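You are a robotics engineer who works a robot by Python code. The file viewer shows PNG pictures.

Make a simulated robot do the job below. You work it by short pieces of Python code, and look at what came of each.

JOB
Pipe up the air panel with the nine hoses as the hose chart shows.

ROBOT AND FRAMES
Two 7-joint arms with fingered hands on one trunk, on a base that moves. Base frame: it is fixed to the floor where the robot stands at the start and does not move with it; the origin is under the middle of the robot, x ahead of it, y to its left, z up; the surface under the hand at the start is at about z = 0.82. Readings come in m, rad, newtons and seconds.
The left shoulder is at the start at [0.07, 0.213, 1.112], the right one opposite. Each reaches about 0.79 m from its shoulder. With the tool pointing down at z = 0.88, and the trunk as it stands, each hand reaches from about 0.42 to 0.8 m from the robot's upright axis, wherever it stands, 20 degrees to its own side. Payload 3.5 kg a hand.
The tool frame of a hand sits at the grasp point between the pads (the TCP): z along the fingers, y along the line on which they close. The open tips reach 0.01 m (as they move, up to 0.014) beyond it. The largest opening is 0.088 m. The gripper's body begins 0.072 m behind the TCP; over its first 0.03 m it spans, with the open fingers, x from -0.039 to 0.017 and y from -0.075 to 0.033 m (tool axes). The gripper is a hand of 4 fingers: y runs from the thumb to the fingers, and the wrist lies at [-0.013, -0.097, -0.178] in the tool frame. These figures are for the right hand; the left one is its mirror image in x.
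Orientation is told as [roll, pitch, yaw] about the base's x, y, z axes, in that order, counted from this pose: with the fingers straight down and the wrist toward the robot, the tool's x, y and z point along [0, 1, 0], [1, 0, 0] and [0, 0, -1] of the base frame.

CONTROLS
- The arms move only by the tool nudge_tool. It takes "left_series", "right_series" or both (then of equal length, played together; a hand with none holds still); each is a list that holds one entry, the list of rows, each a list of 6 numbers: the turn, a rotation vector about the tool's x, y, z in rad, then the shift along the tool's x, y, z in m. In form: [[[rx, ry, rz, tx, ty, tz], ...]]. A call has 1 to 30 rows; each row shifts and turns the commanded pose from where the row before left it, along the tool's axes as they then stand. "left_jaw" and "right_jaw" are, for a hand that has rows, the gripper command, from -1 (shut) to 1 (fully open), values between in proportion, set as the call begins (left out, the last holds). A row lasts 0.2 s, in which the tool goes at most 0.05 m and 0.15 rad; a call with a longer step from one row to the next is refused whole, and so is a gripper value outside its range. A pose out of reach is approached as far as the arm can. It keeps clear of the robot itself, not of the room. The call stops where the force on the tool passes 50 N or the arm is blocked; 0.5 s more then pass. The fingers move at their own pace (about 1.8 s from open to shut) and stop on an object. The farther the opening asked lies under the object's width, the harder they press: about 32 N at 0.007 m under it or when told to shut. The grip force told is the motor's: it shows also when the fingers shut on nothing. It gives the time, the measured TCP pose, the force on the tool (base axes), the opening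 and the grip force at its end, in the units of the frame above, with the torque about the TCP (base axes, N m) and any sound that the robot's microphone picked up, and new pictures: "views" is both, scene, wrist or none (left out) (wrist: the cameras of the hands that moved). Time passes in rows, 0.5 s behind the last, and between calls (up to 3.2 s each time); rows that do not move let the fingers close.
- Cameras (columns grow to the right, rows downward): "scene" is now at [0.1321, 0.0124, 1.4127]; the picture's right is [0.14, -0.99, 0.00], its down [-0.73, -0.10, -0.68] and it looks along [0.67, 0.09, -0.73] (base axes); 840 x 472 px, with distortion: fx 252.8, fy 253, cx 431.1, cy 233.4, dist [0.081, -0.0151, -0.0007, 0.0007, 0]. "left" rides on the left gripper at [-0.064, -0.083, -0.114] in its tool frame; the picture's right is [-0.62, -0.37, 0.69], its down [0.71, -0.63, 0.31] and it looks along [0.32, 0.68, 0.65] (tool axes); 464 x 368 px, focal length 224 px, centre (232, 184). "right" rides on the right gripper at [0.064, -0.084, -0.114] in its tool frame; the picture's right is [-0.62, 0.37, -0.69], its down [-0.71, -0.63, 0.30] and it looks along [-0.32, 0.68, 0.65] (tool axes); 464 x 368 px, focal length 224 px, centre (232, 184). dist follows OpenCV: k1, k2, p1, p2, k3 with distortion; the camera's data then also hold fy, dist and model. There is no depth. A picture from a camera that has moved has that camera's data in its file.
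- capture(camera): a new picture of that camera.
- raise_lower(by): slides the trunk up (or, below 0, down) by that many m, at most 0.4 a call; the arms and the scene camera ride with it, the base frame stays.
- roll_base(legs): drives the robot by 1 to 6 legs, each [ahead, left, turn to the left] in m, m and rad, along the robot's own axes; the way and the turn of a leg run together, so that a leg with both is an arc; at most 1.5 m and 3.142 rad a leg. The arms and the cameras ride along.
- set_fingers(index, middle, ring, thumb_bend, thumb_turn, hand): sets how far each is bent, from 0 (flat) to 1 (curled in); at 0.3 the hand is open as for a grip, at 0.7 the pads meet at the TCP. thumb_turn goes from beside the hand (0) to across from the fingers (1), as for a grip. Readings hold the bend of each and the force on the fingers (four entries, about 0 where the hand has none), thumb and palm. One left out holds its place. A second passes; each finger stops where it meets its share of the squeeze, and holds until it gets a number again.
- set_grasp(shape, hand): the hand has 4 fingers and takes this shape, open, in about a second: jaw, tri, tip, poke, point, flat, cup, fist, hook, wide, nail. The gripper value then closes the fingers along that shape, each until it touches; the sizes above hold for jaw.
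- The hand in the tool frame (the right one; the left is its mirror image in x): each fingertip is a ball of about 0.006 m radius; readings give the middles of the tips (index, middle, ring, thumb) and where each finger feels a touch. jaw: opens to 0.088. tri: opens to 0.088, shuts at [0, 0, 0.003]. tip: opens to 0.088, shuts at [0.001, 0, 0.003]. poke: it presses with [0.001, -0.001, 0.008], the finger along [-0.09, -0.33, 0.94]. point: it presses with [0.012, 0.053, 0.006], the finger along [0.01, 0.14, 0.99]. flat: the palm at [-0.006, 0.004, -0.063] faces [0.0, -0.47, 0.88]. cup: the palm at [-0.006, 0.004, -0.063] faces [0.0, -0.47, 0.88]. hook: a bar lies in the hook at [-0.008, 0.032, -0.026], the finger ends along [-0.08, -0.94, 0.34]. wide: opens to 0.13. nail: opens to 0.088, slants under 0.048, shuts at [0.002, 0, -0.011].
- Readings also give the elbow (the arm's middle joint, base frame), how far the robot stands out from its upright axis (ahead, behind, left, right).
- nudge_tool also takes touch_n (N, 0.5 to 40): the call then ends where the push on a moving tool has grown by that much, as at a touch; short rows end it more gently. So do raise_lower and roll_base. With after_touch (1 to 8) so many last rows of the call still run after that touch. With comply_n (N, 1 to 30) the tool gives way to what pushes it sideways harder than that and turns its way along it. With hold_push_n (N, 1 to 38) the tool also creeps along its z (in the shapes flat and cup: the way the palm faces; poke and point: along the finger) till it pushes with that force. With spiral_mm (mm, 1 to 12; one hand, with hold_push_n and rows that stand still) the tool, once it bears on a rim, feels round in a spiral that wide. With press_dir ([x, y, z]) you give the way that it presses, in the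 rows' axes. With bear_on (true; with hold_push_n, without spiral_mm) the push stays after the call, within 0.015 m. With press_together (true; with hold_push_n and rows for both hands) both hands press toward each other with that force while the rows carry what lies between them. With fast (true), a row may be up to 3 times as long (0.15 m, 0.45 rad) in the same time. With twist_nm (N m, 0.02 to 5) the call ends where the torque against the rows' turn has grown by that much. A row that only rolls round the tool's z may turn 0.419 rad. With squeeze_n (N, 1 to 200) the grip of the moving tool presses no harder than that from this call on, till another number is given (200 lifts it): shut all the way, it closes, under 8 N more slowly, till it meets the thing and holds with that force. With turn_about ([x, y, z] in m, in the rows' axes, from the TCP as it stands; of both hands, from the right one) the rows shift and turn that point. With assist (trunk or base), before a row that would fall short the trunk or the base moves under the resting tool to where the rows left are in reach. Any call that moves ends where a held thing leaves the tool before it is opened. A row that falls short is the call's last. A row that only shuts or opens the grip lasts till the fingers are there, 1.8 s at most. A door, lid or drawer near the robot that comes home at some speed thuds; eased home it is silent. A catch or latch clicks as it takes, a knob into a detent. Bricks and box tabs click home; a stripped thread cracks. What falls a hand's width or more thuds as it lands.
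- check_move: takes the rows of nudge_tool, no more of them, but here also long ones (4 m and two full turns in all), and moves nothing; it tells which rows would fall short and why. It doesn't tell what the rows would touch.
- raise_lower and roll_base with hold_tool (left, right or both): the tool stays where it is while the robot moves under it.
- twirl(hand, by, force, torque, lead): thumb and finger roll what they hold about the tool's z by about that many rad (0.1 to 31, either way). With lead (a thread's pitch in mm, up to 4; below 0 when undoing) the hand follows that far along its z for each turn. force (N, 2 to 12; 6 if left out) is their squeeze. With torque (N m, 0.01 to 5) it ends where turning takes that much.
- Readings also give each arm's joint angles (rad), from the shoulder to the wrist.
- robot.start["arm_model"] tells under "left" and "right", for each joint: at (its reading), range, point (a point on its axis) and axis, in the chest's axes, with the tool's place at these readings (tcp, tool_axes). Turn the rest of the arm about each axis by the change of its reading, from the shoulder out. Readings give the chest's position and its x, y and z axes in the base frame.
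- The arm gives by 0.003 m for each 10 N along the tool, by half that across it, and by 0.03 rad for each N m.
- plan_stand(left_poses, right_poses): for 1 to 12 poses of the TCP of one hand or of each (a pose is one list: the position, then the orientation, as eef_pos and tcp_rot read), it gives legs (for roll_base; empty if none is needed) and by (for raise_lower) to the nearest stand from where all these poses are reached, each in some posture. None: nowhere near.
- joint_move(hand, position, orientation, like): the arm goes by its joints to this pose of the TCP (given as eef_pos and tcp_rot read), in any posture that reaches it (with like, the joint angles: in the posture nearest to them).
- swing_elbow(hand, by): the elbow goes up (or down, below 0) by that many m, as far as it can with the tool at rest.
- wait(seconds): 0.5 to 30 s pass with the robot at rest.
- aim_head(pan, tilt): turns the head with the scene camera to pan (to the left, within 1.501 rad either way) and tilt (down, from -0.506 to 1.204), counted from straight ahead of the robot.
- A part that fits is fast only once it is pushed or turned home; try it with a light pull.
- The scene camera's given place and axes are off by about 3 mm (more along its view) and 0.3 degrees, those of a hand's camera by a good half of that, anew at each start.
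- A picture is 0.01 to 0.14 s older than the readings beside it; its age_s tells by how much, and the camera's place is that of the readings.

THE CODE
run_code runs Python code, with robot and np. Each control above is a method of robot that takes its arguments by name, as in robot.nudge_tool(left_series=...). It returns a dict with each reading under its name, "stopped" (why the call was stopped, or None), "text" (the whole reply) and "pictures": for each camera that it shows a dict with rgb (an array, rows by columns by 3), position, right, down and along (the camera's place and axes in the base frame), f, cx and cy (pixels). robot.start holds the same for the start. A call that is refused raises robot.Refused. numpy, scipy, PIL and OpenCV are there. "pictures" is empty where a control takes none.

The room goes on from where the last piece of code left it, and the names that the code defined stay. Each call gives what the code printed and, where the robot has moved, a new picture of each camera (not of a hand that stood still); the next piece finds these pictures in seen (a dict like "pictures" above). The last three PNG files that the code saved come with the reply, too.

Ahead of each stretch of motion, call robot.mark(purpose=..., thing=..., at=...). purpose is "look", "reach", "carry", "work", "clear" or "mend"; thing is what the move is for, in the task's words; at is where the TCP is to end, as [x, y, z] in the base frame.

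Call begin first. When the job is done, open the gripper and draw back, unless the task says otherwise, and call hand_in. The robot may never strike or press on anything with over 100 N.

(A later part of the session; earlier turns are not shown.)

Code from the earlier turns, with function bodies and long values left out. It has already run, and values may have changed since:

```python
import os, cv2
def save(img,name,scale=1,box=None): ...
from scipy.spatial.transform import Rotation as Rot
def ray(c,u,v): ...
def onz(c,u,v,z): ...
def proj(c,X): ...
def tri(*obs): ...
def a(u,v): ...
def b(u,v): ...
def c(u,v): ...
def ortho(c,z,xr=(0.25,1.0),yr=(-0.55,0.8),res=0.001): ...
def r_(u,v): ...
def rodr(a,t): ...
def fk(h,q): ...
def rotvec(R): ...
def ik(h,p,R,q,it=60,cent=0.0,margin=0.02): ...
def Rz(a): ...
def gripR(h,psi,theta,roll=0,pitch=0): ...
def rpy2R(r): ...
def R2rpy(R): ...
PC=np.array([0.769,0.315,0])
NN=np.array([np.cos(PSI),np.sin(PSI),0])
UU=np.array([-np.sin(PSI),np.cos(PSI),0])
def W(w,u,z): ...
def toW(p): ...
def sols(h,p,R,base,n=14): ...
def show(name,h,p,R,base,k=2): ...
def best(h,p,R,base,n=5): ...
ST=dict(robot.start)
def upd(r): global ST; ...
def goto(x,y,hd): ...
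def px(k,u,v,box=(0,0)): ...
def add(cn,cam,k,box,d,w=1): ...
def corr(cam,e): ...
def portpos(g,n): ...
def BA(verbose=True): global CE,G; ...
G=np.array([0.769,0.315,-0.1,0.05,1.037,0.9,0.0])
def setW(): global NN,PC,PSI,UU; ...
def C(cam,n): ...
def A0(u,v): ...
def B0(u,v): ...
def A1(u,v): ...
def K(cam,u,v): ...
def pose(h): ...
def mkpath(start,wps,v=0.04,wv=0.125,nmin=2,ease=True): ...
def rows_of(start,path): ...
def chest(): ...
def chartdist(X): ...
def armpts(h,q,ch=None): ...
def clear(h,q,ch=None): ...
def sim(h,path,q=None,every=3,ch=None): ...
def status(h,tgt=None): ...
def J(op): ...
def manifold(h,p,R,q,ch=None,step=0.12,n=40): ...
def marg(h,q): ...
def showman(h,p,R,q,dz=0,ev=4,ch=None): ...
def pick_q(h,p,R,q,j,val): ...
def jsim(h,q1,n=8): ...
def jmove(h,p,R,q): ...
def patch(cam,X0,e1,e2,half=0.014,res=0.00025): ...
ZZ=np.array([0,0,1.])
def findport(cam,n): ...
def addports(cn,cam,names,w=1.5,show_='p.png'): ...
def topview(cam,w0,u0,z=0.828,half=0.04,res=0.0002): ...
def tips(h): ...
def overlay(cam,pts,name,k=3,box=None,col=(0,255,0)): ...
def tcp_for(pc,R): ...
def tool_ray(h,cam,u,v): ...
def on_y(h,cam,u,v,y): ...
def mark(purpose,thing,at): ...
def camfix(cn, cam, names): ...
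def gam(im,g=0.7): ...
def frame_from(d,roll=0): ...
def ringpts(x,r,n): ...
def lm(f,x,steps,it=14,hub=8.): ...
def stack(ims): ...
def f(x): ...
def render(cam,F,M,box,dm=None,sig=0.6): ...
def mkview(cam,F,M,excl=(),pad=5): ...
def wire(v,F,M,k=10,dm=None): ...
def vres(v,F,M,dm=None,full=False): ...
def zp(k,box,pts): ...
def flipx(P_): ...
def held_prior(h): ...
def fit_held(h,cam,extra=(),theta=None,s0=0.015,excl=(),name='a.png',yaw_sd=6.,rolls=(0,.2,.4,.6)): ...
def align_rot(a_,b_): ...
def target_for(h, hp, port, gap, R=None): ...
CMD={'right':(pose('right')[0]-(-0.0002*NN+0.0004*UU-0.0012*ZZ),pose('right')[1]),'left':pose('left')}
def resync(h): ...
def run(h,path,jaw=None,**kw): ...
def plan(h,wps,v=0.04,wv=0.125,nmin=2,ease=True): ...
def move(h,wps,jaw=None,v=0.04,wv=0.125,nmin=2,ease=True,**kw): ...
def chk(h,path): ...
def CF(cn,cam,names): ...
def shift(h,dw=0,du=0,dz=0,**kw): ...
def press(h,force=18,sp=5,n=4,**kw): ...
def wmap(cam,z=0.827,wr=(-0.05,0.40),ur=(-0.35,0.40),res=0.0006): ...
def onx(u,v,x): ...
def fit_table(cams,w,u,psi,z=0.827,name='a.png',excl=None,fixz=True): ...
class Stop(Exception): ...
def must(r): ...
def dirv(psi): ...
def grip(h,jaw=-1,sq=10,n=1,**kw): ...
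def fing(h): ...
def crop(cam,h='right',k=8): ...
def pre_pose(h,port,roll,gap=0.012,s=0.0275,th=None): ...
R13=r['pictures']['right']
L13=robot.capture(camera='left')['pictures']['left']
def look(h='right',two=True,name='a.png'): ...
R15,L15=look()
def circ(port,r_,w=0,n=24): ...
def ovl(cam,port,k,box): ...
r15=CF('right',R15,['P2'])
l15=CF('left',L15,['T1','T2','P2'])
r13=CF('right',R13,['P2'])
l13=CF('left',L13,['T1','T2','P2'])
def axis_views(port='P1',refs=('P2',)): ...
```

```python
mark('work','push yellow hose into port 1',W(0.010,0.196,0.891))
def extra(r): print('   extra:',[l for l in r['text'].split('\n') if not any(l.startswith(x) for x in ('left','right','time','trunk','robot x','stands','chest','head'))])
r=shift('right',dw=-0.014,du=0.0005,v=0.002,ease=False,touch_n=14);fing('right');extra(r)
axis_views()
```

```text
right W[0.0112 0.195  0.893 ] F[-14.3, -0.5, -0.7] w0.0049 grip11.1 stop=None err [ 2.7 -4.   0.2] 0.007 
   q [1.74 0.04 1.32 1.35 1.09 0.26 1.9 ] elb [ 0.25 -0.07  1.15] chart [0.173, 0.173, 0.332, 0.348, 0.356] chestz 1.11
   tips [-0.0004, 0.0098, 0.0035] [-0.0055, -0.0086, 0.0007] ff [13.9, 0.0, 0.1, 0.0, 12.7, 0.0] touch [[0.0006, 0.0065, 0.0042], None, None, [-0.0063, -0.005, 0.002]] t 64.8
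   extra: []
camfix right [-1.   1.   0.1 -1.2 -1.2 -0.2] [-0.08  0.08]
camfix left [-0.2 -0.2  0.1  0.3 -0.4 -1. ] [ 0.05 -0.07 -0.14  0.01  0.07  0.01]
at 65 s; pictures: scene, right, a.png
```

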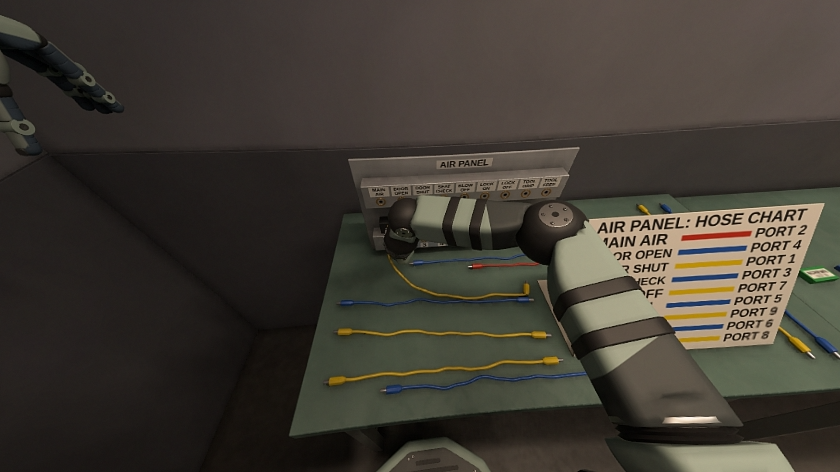

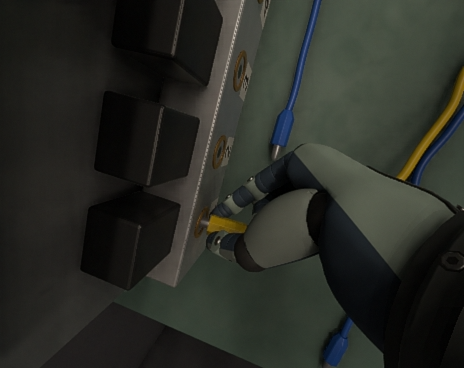

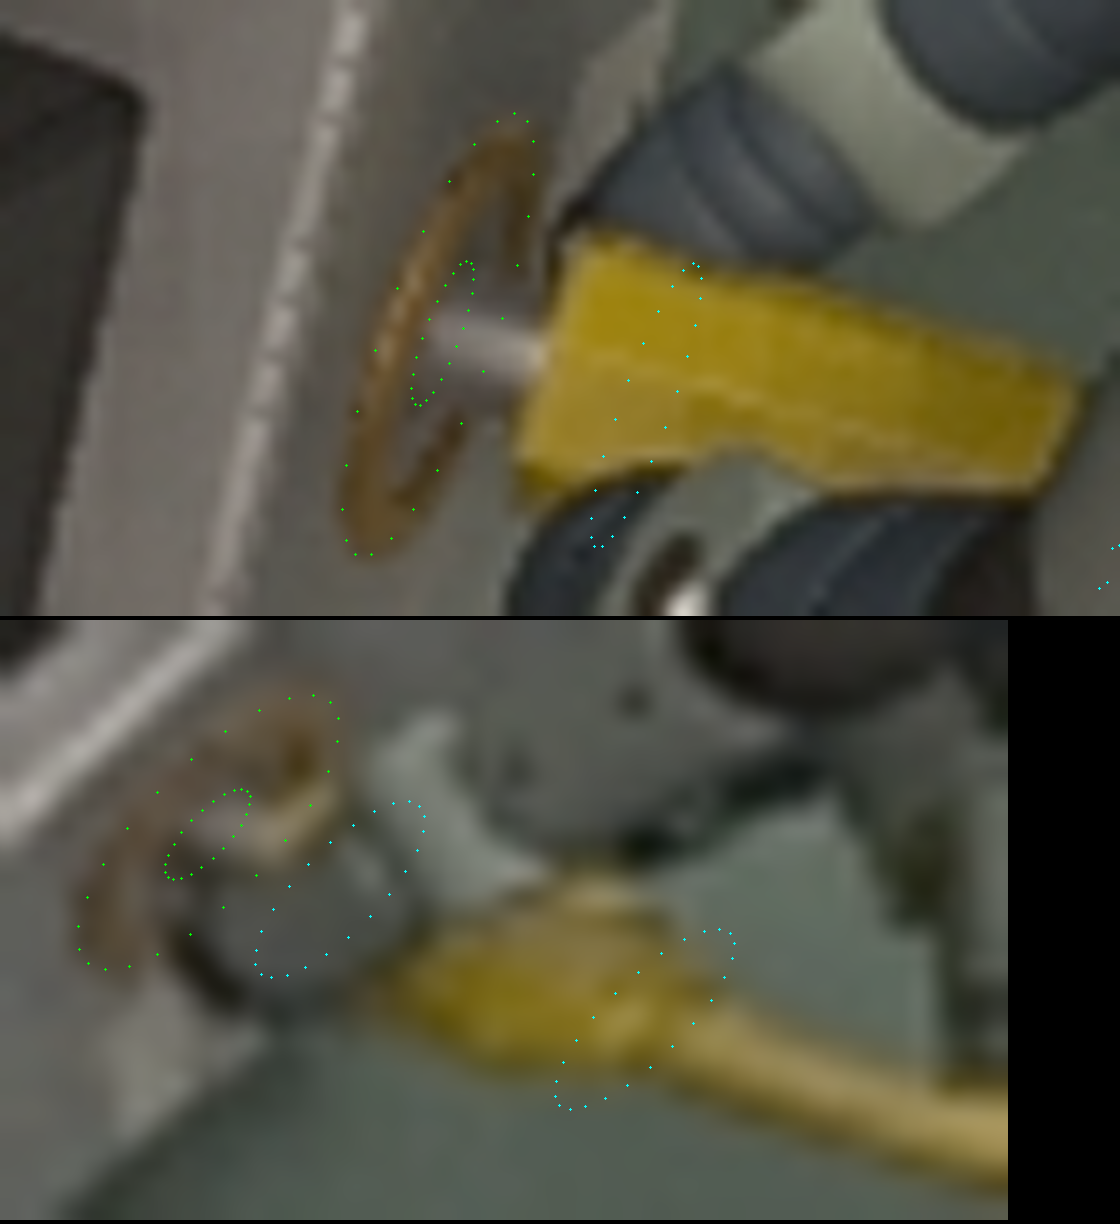

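```python
mark('mend','regrip yellow plug at port 1',W(0.026,0.196,0.890))
r=must(shift('right',dw=0.0065,du=-0.0015,dz=-0.001,v=0.003));fing('right')
axis_views()
```

```text
right W[0.0137 0.1951 0.8913] F[-4.0, -0.7, -1.2] w0.0050 grip11.5 stop=None err [-1.3 -2.5 -0.5] 0.003 
   q [1.74 0.05 1.32 1.38 1.09 0.28 1.92] elb [ 0.24 -0.07  1.15] chart [0.17, 0.17, 0.33, 0.346, 0.353] chestz 1.1105
   tips [0.0004, 0.0103, 0.0042] [-0.0051, -0.0093, 0.0019] ff [12.9, 0.1, 0.0, 0.0, 12.3, 0.0] touch [[0.001, 0.0066, 0.0046], None, None, [-0.0051, -0.0069, 0.0023]] t 65.9
camfix right [-1.1  0.  -0.1 -0.  -1.4 -0.2] [-0.09  0.  ]
camfix left [-0.3 -0.2  0.1  0.5 -0.5 -1.6] [ 0.    0.07 -0.13 -0.05  0.09 -0.07]
at 66 s; pictures: scene, a.png
```

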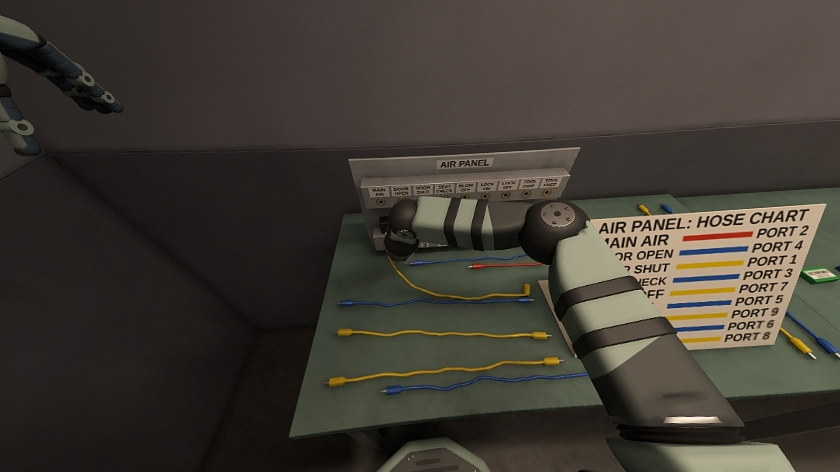

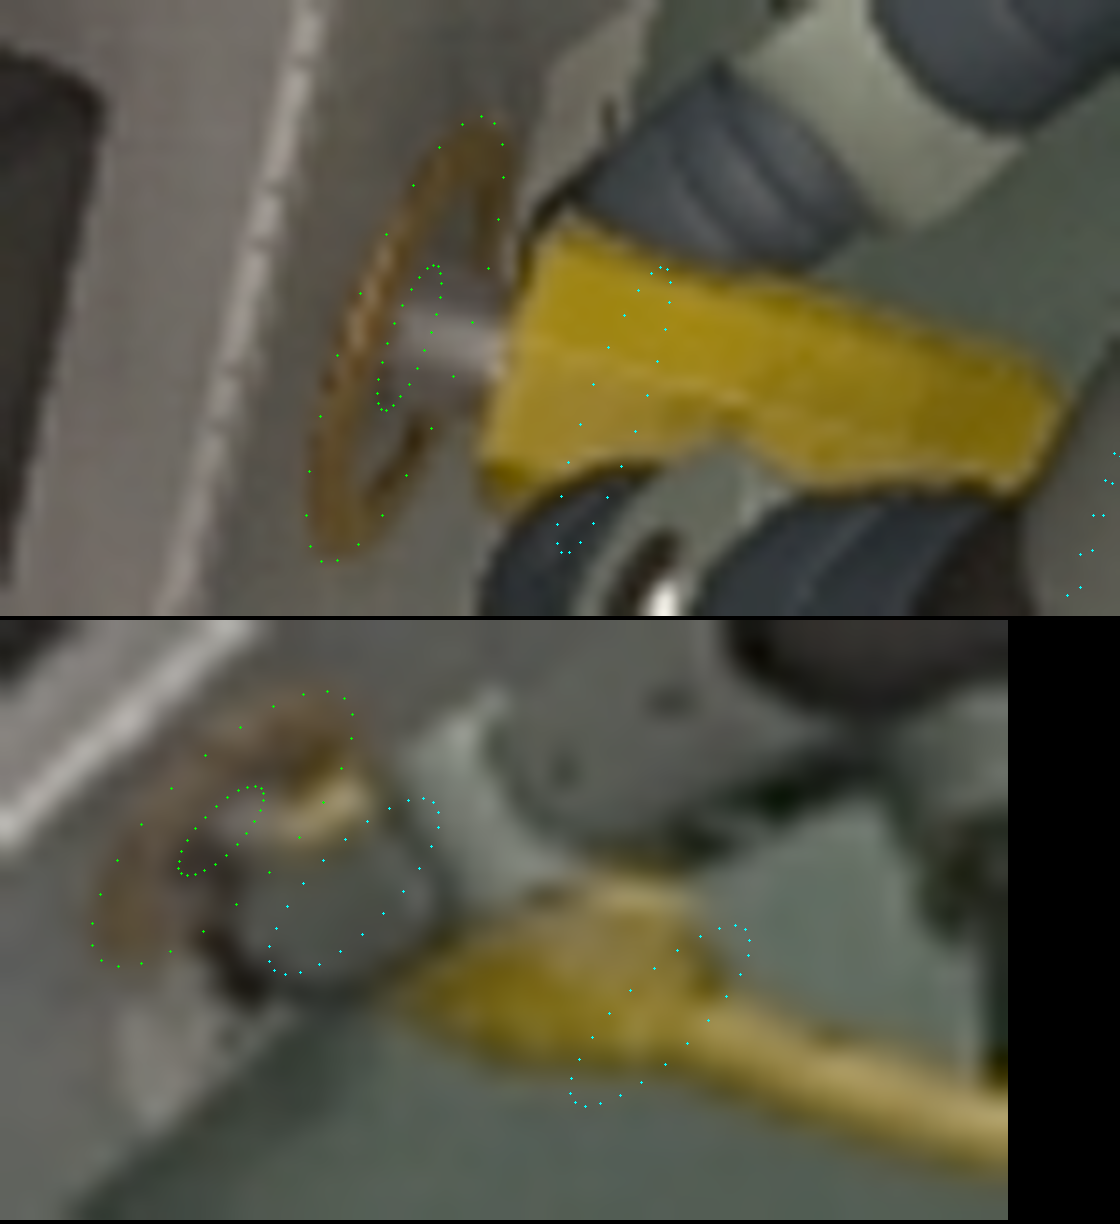

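```python
p0,R0_=CMD['right']
r=must(run('right',[(p0-0.002*NN-0.001*UU-0.0005*ZZ,R0_)]*3+[(p0-k*NN-0.001*UU-0.001*ZZ,R0_) for k in (0.005,0.009,0.0115)],jaw=J(0.02)));fing('right');resync('right')
print(toW(tips('right'))[[0,3]]);axis_views()
```

```text
right W[0.0231 0.1955 0.8915] F[0.8, 0.6, 0.1] w0.0207 grip0.1 stop=None err [-3.4 -1.1  0.7] 0.005 
   q [1.74 0.06 1.33 1.44 1.11 0.31 1.96] elb [ 0.24 -0.07  1.15] chart [0.166, 0.166, 0.329, 0.344, 0.349] chestz 1.11
   tips [-0.0009, 0.0164, 0.0048] [0.0, -0.0169, 0.0021] ff [0.1, 0.0, 0.0, 0.0, 0.0, 0.0] touch [[0.001, 0.0066, 0.0046], None, None, [-0.0051, -0.0069, 0.0023]] t 67.4
[[0.0213 0.1899 0.8754]
 [0.0209 0.2059 0.9048]]
camfix right [-0.9  0.5 -0.  -0.6 -1.1 -0.3] [-0.08  0.04]
camfix left [-0.3 -0.3  0.1  0.4 -0.5 -1.6] [ 0.01  0.05 -0.14 -0.05  0.09 -0.05]
at 67 s; pictures: scene, right, a.png
```

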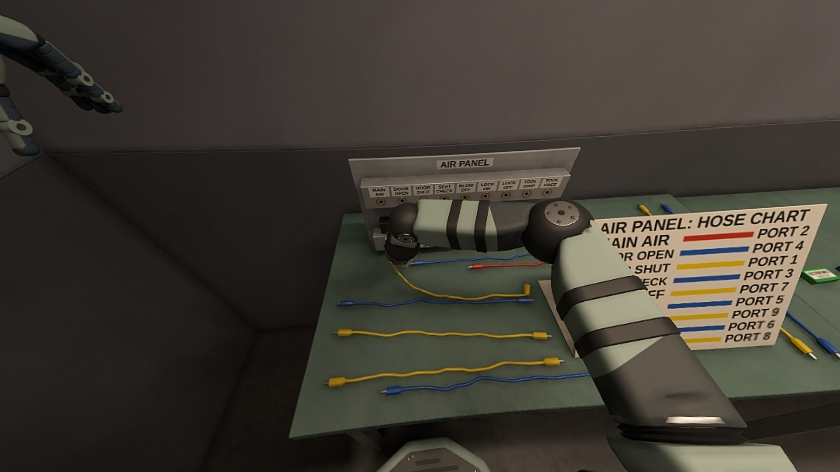

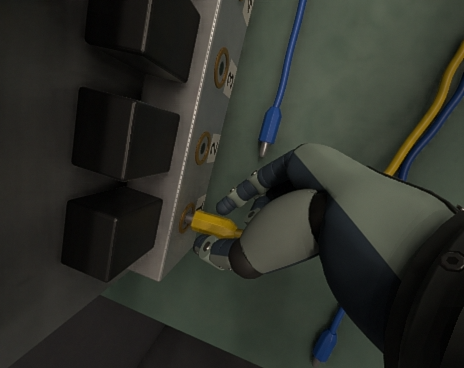

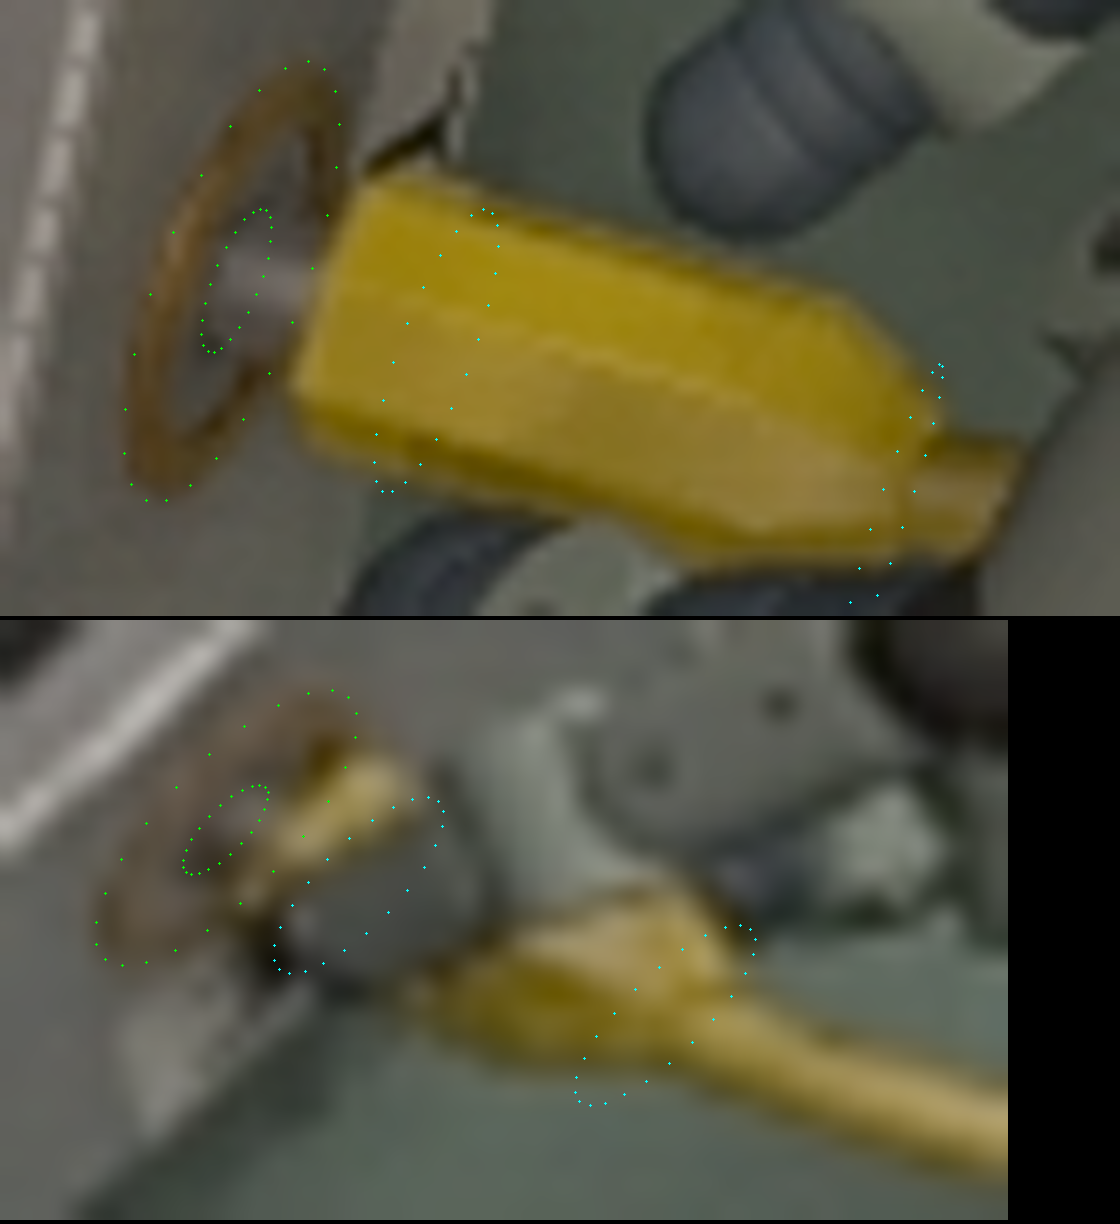

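```python
def true_pose(h,cam):
    p,R=pose(h);c0=C(cam['raw'],h);Mc=lambda c_:np.stack([c_['right'],c_['down'],c_['along']],1);dR=Mc(cam)@Mc(c0).T
    return cam['position']+dR@(p-c0['position']),dR@R
cc=CF('right',robot.capture(camera='right')['pictures']['right'],['P2']);p,R=true_pose('right',cc)
mid=p+R@np.array([0.0003,-0.0008,0.0029]);print('mid',toW(mid))
dl=W(0.0265,0.2,0.8884)-mid;print(toW(PC+dl))
p0,R0_=CMD['right']
r=must(run('right',[(p0+dl*.6,R0_),(p0+dl,R0_)]))
r=grip('right',sq=14,n=4,views='wrist');save(crop(r['pictures']['right'],k=11),'a.png')
```

```text
camfix right [-0.9  0.5 -0.  -0.6 -1.1 -0.3] [-0.08  0.04]
mid [0.0201 0.1982 0.8914]
[ 0.0064  0.0018 -0.003 ]
right W[0.0284 0.1962 0.8886] F[1.2, -0.3, 0.4] w0.0210 grip0.0 stop=None err [-1.1 -1.   0.1] 0.000 
   q [1.74 0.06 1.33 1.46 1.11 0.32 1.99] elb [ 0.24 -0.07  1.15] chart [0.166, 0.166, 0.332, 0.346, 0.349] chestz 1.1101
right W[0.0287 0.1962 0.8885] F[-1.1, -0.9, 0.9] w0.0047 grip13.9 stop=None 
   q [1.74 0.06 1.33 1.46 1.11 0.32 1.99] elb [ 0.24 -0.07  1.15] chart [0.166, 0.166, 0.332, 0.346, 0.35] chestz 1.11
   tips [0.0024, 0.0092, 0.0037] [-0.0005, -0.0115, 0.0026] ff [13.8, 0.0, 0.1, 0.1, 13.9, 0.0] touch [[0.0008, 0.0054, 0.0033], None, None, [-0.0006, -0.0085, 0.0028]] t 70.0
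at 70 s; pictures: scene, right, a.png
```

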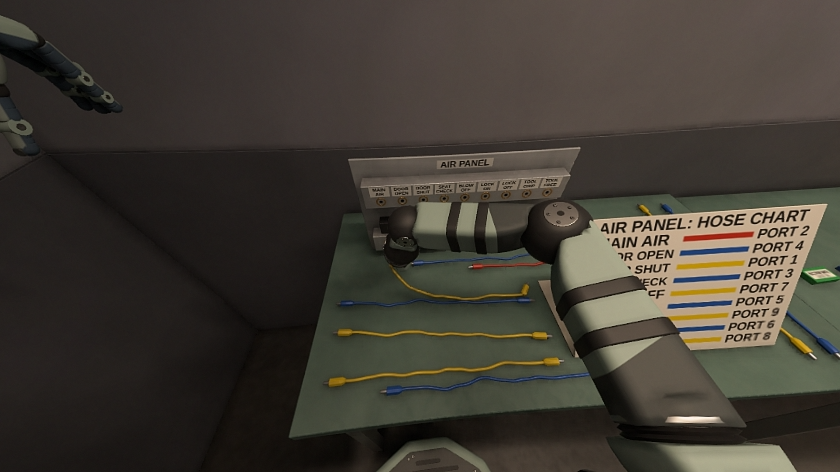

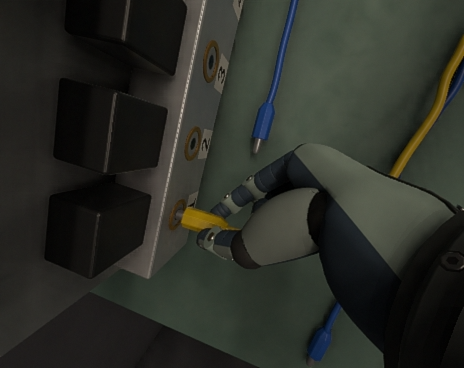

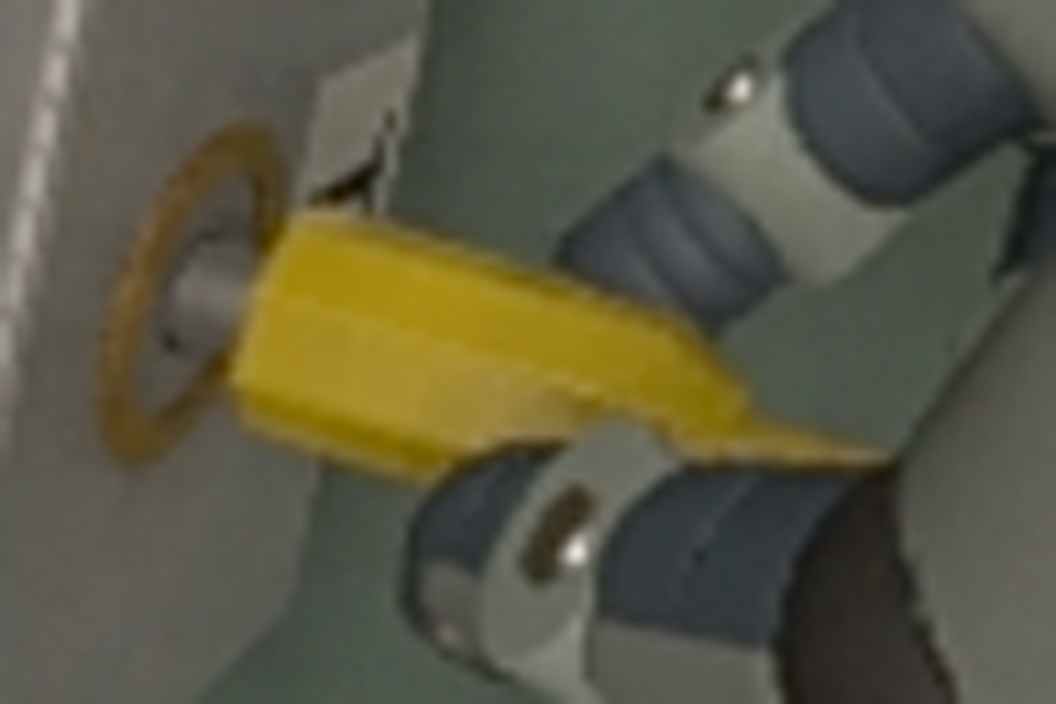

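```python
mark('work','push yellow hose into port 1',W(0.02,0.196,0.8885))
r=shift('right',dw=-0.02,v=0.002,ease=False,touch_n=20);fing('right');extra(r)
axis_views()
```

```text
right W[0.0173 0.1976 0.8897] F[-17.4, 0.1, 2.7] w0.0047 grip13.7 stop=None err [8.  0.6 1.2] 0.013 
   q [1.73 0.05 1.32 1.38 1.08 0.28 1.92] elb [ 0.25 -0.07  1.15] chart [0.171, 0.171, 0.331, 0.347, 0.354] chestz 1.1098
   tips [0.0004, 0.0089, 0.0047] [-0.0074, -0.0099, 0.0024] ff [15.7, 0.0, 0.0, 0.0, 16.6, 0.0] touch [[0.0013, 0.0061, 0.0046], None, None, [-0.0056, -0.0063, 0.0021]] t 72.9
   extra: []
camfix right [-1.3  0.9  0.  -1.  -1.5 -0.4] [-0.11  0.07]
camfix left [-0.   0.   0.  -0.4  0.1 -0. ] [ 0.06 -0.01 -0.11 -0.02  0.05  0.04]
at 73 s; pictures: scene, right, a.png
```

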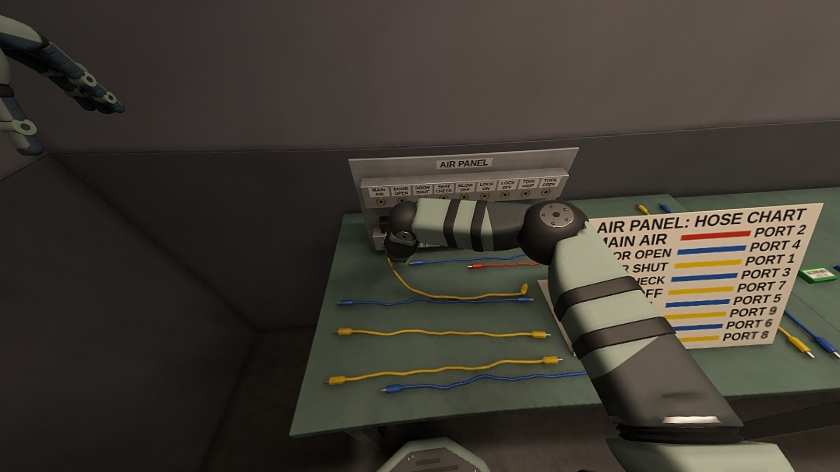

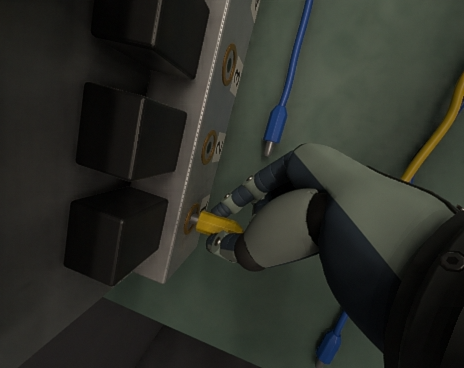

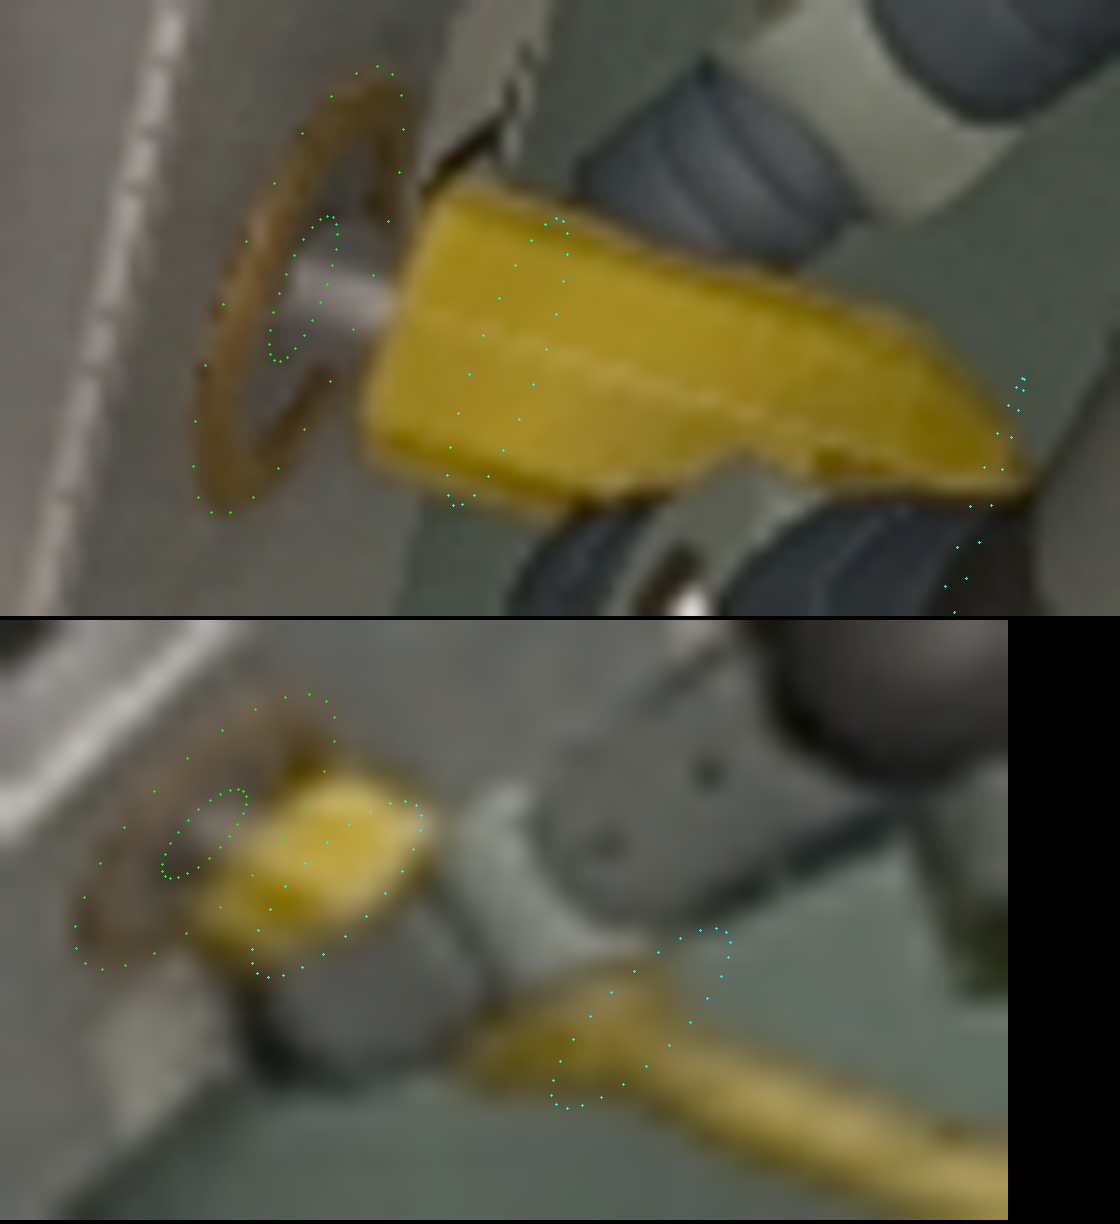

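```python
mark('reach','shoulder of the yellow plug in port 1',W(0.044,0.196,0.8885))
p0,R0_=CMD['right']
r=must(run('right',[(p0-0.005*NN,R0_),(p0-0.010*NN,R0_)]))
p0,R0_=CMD['right']
r=must(run('right',[(p0-0.002*NN,R0_)]*3+[(p0-k*NN,R0_) for k in (0.007,0.015,0.022)],jaw=J(0.02)));fing('right');resync('right')
cc=CF('right',robot.capture(camera='right')['pictures']['right'],['P2']);p,R=true_pose('right',cc)
mid=p+R@np.array([0.0003,-0.0008,0.0029]);print('mid',toW(mid));axis_views()
```

```text
right W[0.0194 0.197  0.8894] F[-6.3, -0.6, 3.0] w0.0045 grip13.6 stop=None err [-8.  -0.6 -0.3] 0.010 
   q [1.74 0.05 1.32 1.41 1.09 0.3  1.95] elb [ 0.24 -0.07  1.15] chart [0.168, 0.168, 0.332, 0.347, 0.353] chestz 1.1102
right W[0.0419 0.1966 0.8893] F[0.7, 0.0, 0.9] w0.0189 grip0.0 stop=None err [-7.5 -1.  -0.4] 0.012 
   q [1.74 0.07 1.33 1.52 1.13 0.34 2.04] elb [ 0.25 -0.08  1.16] chart [0.167, 0.167, 0.335, 0.347, 0.348] chestz 1.1104
   tips [-0.0001, 0.0164, 0.0028] [0.0001, -0.017, 0.0034] ff [0.1, 0.1, 0.1, 0.0, 0.0, 0.1] touch [[0.0007, 0.0062, 0.0047], None, None, [-0.0053, -0.0069, 0.0015]] t 75.2
camfix right [-0.3 -0.5 -0.2  0.6 -0.4  0.1] [-0.03 -0.04]
mid [0.0391 0.1981 0.889 ]
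camfix right [-0.3 -0.5 -0.2  0.6 -0.5  0.1] [-0.03 -0.04]
camfix left [-0.1 -0.3 -0.2  1.   0.6 -1.1] [ 0.    0.05 -0.07 -0.12  0.07  0.03]
at 75 s; pictures: scene, right, a.png
```

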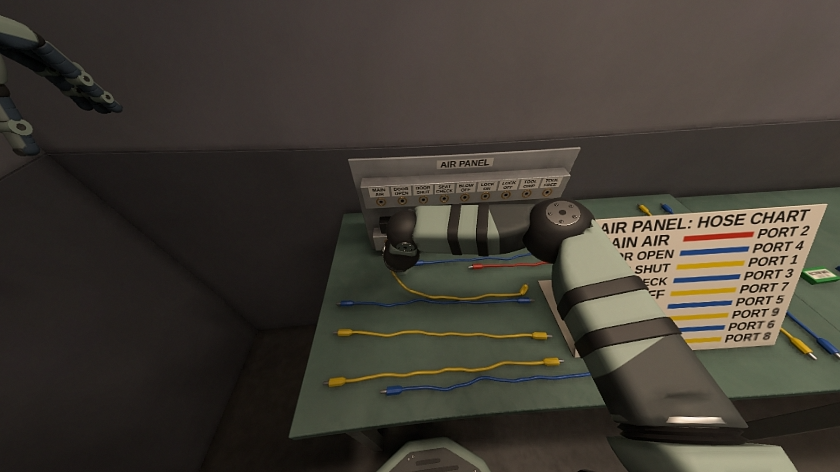

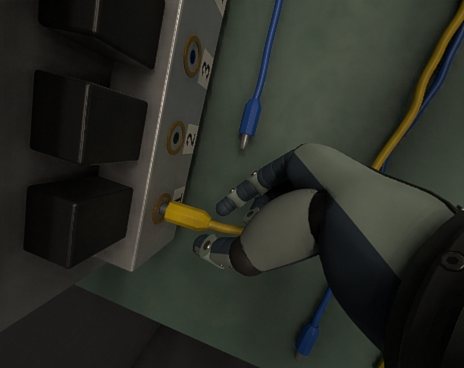

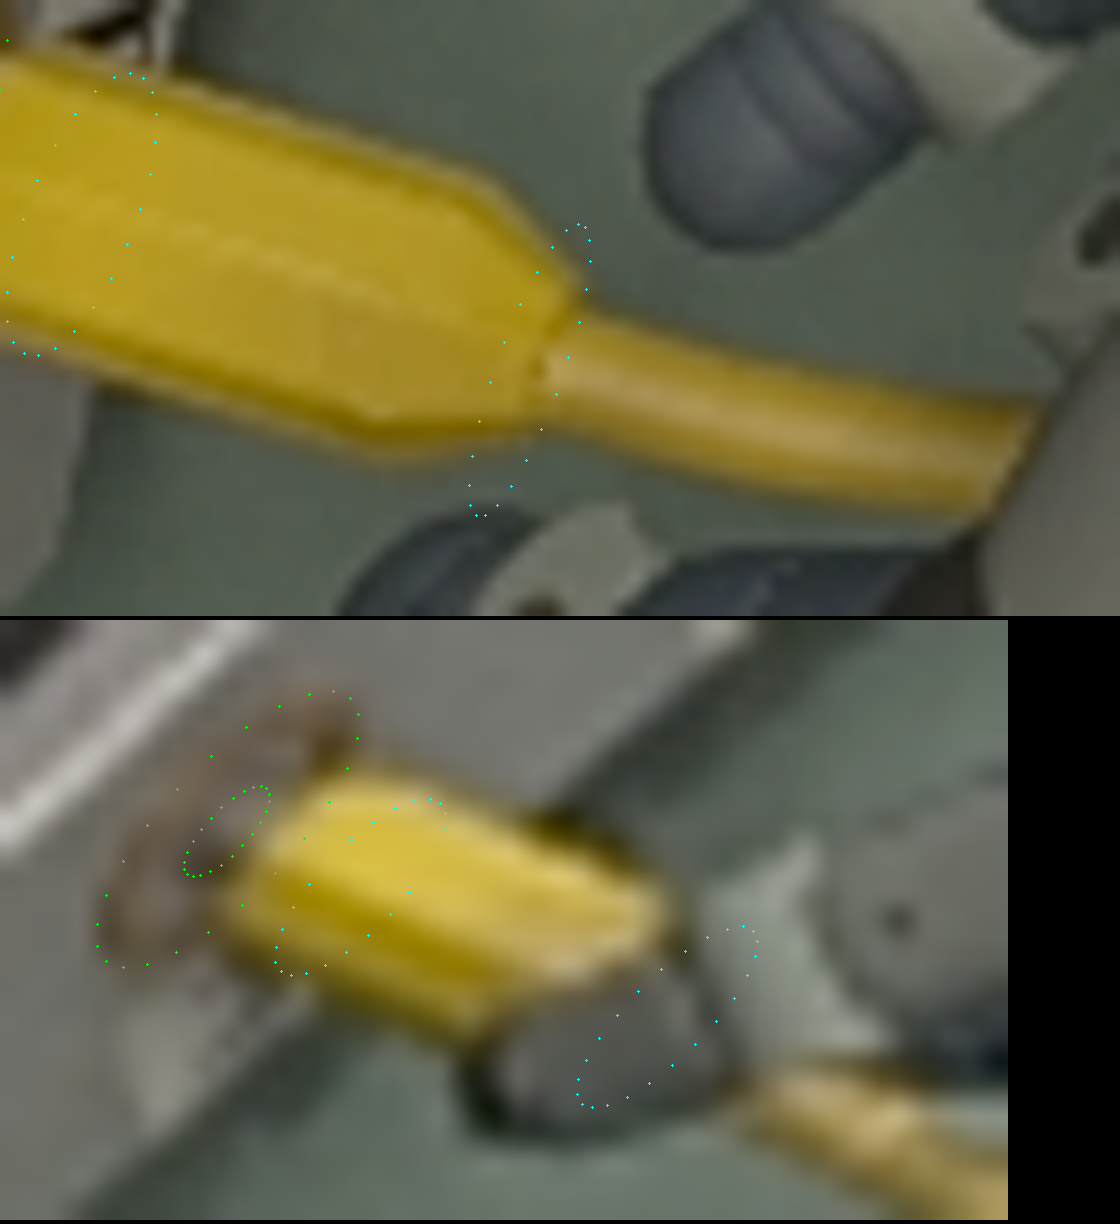

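```python
def run(h,path,jaw=None,**kw):
    rows=rows_of(CMD[h],path)
    for i in range(0,len(rows),30):
        a_={h+'_series':[rows[i:i+30]]}
        if jaw is not None: a_[h+'_jaw']=float(jaw)
        r=upd(robot.nudge_tool(**a_,**kw))
        if r['stopped']: break
    p,R=pose(h);Fc=np.linalg.norm(ST[h+'_contact_force'])
    if r['stopped'] or 'hold_push_n' in kw or 'comply_n' in kw: resync(h)
    elif Fc>2.2: CMD[h]=path[-1]
    elif np.linalg.norm(p-path[-1][0])>0.0035: resync(h)
    else: CMD[h]=(path[-1][0]+0.25*(p-path[-1][0]),path[-1][1]@Rot.from_rotvec(0.25*rotvec(path[-1][1].T@R)).as_matrix())
    status(h,path[-1]);return r
mark('work','push yellow hose into port 1',W(0.03,0.1985,0.8885))
p0,R0_=CMD['right'];p1=p0+0.0018*UU-0.0006*ZZ
r=must(run('right',[(p1,R0_)]*3,jaw=J(0.006)));fing('right')
r=shift('right',dw=-0.028,v=0.0025,ease=False,touch_n=28);fing('right');extra(r)
axis_views()
```

```text
right W[0.0418 0.1998 0.8879] F[-0.3, -0.6, 0.4] w0.0066 grip2.6 stop=None err [-0.1  1.4 -0.8] 0.000 
   q [1.74 0.06 1.33 1.51 1.13 0.34 2.04] elb [ 0.25 -0.07  1.16] chart [0.168, 0.168, 0.337, 0.349, 0.35] chestz 1.1104
   tips [0.0019, 0.0075, 0.0033] [0.0007, -0.0093, 0.0015] ff [0.6, 0.0, 0.0, 0.0, 0.6, 0.0] touch [[0.0041, 0.0038, 0.0051], None, None, [0.0042, -0.004, 0.0042]] t 76.5
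right W[0.0156 0.2004 0.8881] F[-4.3, 3.3, 0.7] w0.0050 grip2.1 stop=None err [ 1.8  1.7 -0.4] 0.005 
   q [1.73 0.04 1.31 1.38 1.08 0.29 1.93] elb [ 0.24 -0.07  1.15] chart [0.172, 0.172, 0.335, 0.351, 0.359] chestz 1.109
   tips [0.001, 0.0093, 0.0037] [-0.0038, -0.0107, 0.0026] ff [3.2, 0.0, 0.0, 0.0, 4.1, 0.0] touch [[0.0016, 0.006, 0.0001], None, None, [-0.001, -0.0072, 0.0005]] t 79.4
   extra: []
camfix right [-1.5  0.1 -0.1 -0.1 -1.7 -0.3] [-0.12  0.01]
camfix left [-0.1 -0.3 -0.1  1.   0.9 -1.2] [-0.01  0.07 -0.09 -0.11  0.1  -0.01]
at 79 s; pictures: scene, right, a.png
```

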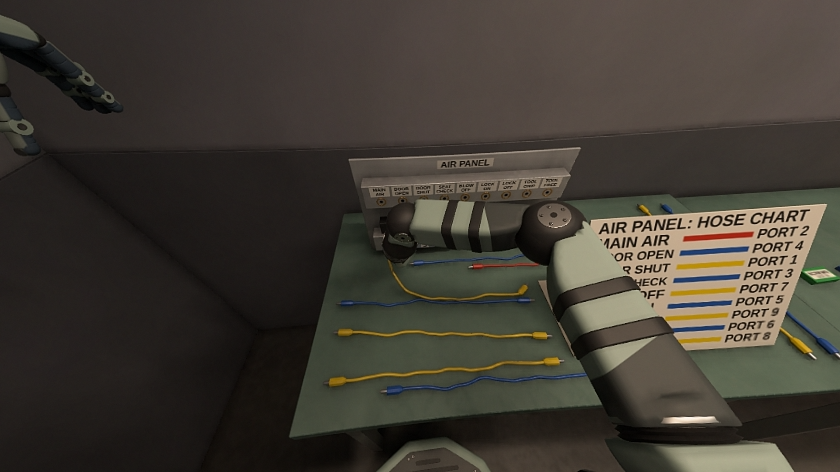

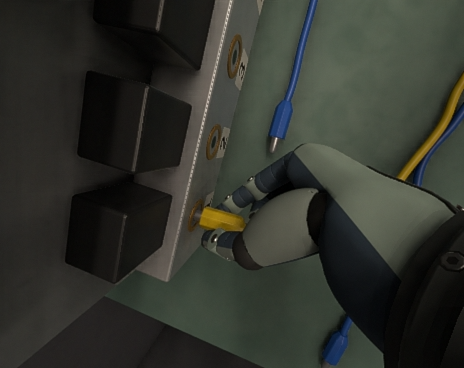

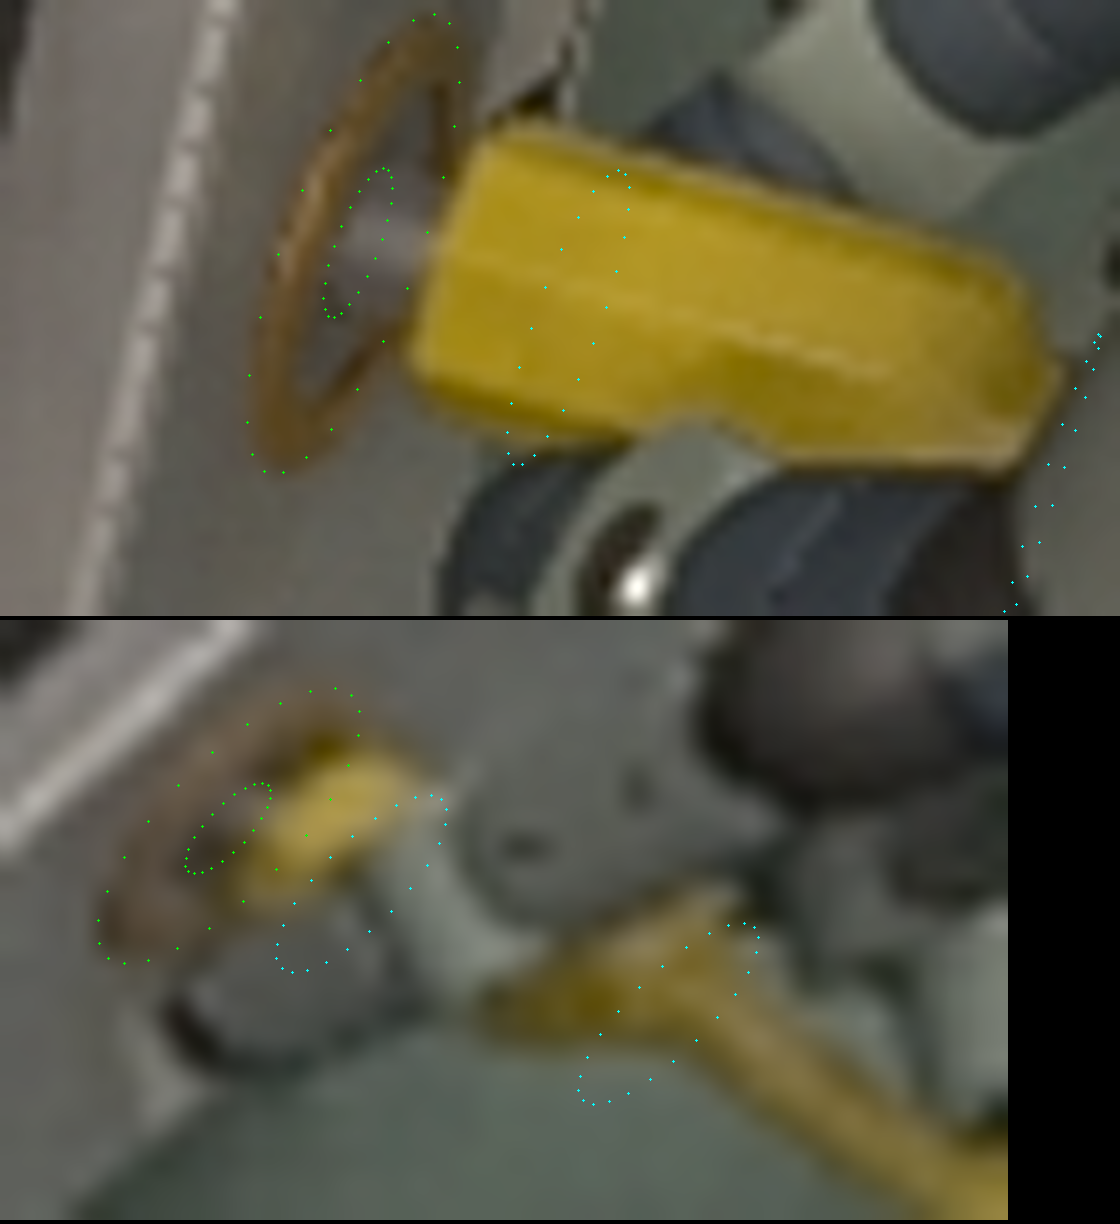

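```python
mark('work','test yellow hose in port 1 with a light pull',W(0.026,0.197,0.8885))
r=must(shift('right',dw=0.005,du=-0.0015,v=0.003));fing('right')
r=grip('right',sq=12,n=3)
def gap_est(cam,port,ch='y'):
    # distance of the plug body's front from the panel face, along the pin's flanks
    out=[];o=np.array(cam['position'])-portpos(G,port);side=np.cross(NN,o);side/=np.linalg.norm(side)
    ws=np.arange(-0.002,0.016,0.0001)
    for s in (-0.0055,0.0055):
        up=np.cross(side,NN);up*=np.sign(up@o)
        Pw=portpos(G,port)-np.outer(ws,NN)+s*side+up*0.0044;uv=proj(cam,Pw).astype(np.float32)
        c_=cv2.remap(cam['rgb'],uv[:,0][None],uv[:,1][None],cv2.INTER_CUBIC)[0].astype(float)
        ref=c_[-25:].mean(0);dd=np.linalg.norm(c_-ref,axis=1);k=np.where(dd>0.5*np.linalg.norm(ref-c_[:20].mean(0)))[0]
        out.append(round(float(ws[k[-1]]*1000),1) if len(k) else None)
    return out
def gap_now(h='right',port='P1',refs=('P2',)):
    cc=CF(h,robot.capture(camera=h)['pictures'][h],list(refs));print('gap mm',gap_est(cc,port));return cc
cc0=gap_now()
r=shift('right',dw=0.005,v=0.002,ease=False,touch_n=7);fing('right');cc1=gap_now()
save(stack([ovl(c_,'P1',14,(170,198,250,242)) for c_ in (cc0,cc1)]),'a.png')
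```

```text
right W[0.019  0.2008 0.887 ] F[2.7, 3.1, 0.3] w0.0025 grip0.8 stop=None err [ 0.1  3.6 -1.5] 0.004 
   q [1.74 0.04 1.31 1.4  1.08 0.3  1.95] elb [ 0.24 -0.07  1.15] chart [0.17, 0.17, 0.334, 0.35, 0.357] chestz 1.1105
   tips [0.001, 0.0093, 0.0037] [-0.0022, -0.0107, 0.0026] ff [2.5, 0.1, 0.0, 0.1, 2.9, 0.0] touch [[0.0023, 0.0061, 0.0008], None, None, [0.0001, -0.0075, 0.0013]] t 80.5
right W[0.0182 0.201  0.8867] F[2.8, 3.7, 0.3] w0.0009 grip11.8 stop=None 
   q [1.74 0.04 1.31 1.4  1.08 0.3  1.95] elb [ 0.24 -0.07  1.15] chart [0.171, 0.171, 0.335, 0.351, 0.357] chestz 1.1105
   tips [0.0007, 0.007, 0.0043] [-0.0019, -0.008, 0.0038] ff [11.5, 0.1, 0.0, 0.0, 12.5, 0.0] touch [[0.002, 0.0064, -0.0005], None, None, [0.0, -0.0073, -0.0001]] t 81.8
camfix right [-0.   0.4  0.1 -0.5 -0.  -0.1] [-0.    0.03]
gap mm [13.3, 4.7]
right W[0.0195 0.2002 0.8859] F[8.4, 4.0, 0.3] w0.0009 grip12.0 stop=None err [-4.3  2.9 -2.6] 0.006 
   q [1.74 0.04 1.31 1.42 1.09 0.31 1.96] elb [ 0.25 -0.07  1.15] chart [0.169, 0.169, 0.336, 0.352, 0.358] chestz 1.11
   tips [0.0007, 0.007, 0.0043] [-0.0013, -0.0099, 0.0028] ff [10.8, 0.0, 0.0, 0.1, 12.7, 0.0] touch [[0.0017, 0.0051, 0.0004], None, None, [-0.0002, -0.0073, -0.0004]] t 82.6
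camfix right [-1.3 -0.4 -0.2  0.5 -1.6 -0.3] [-0.11 -0.03]
gap mm [15.9, 4.9]
at 83 s; pictures: scene, right, a.png
```

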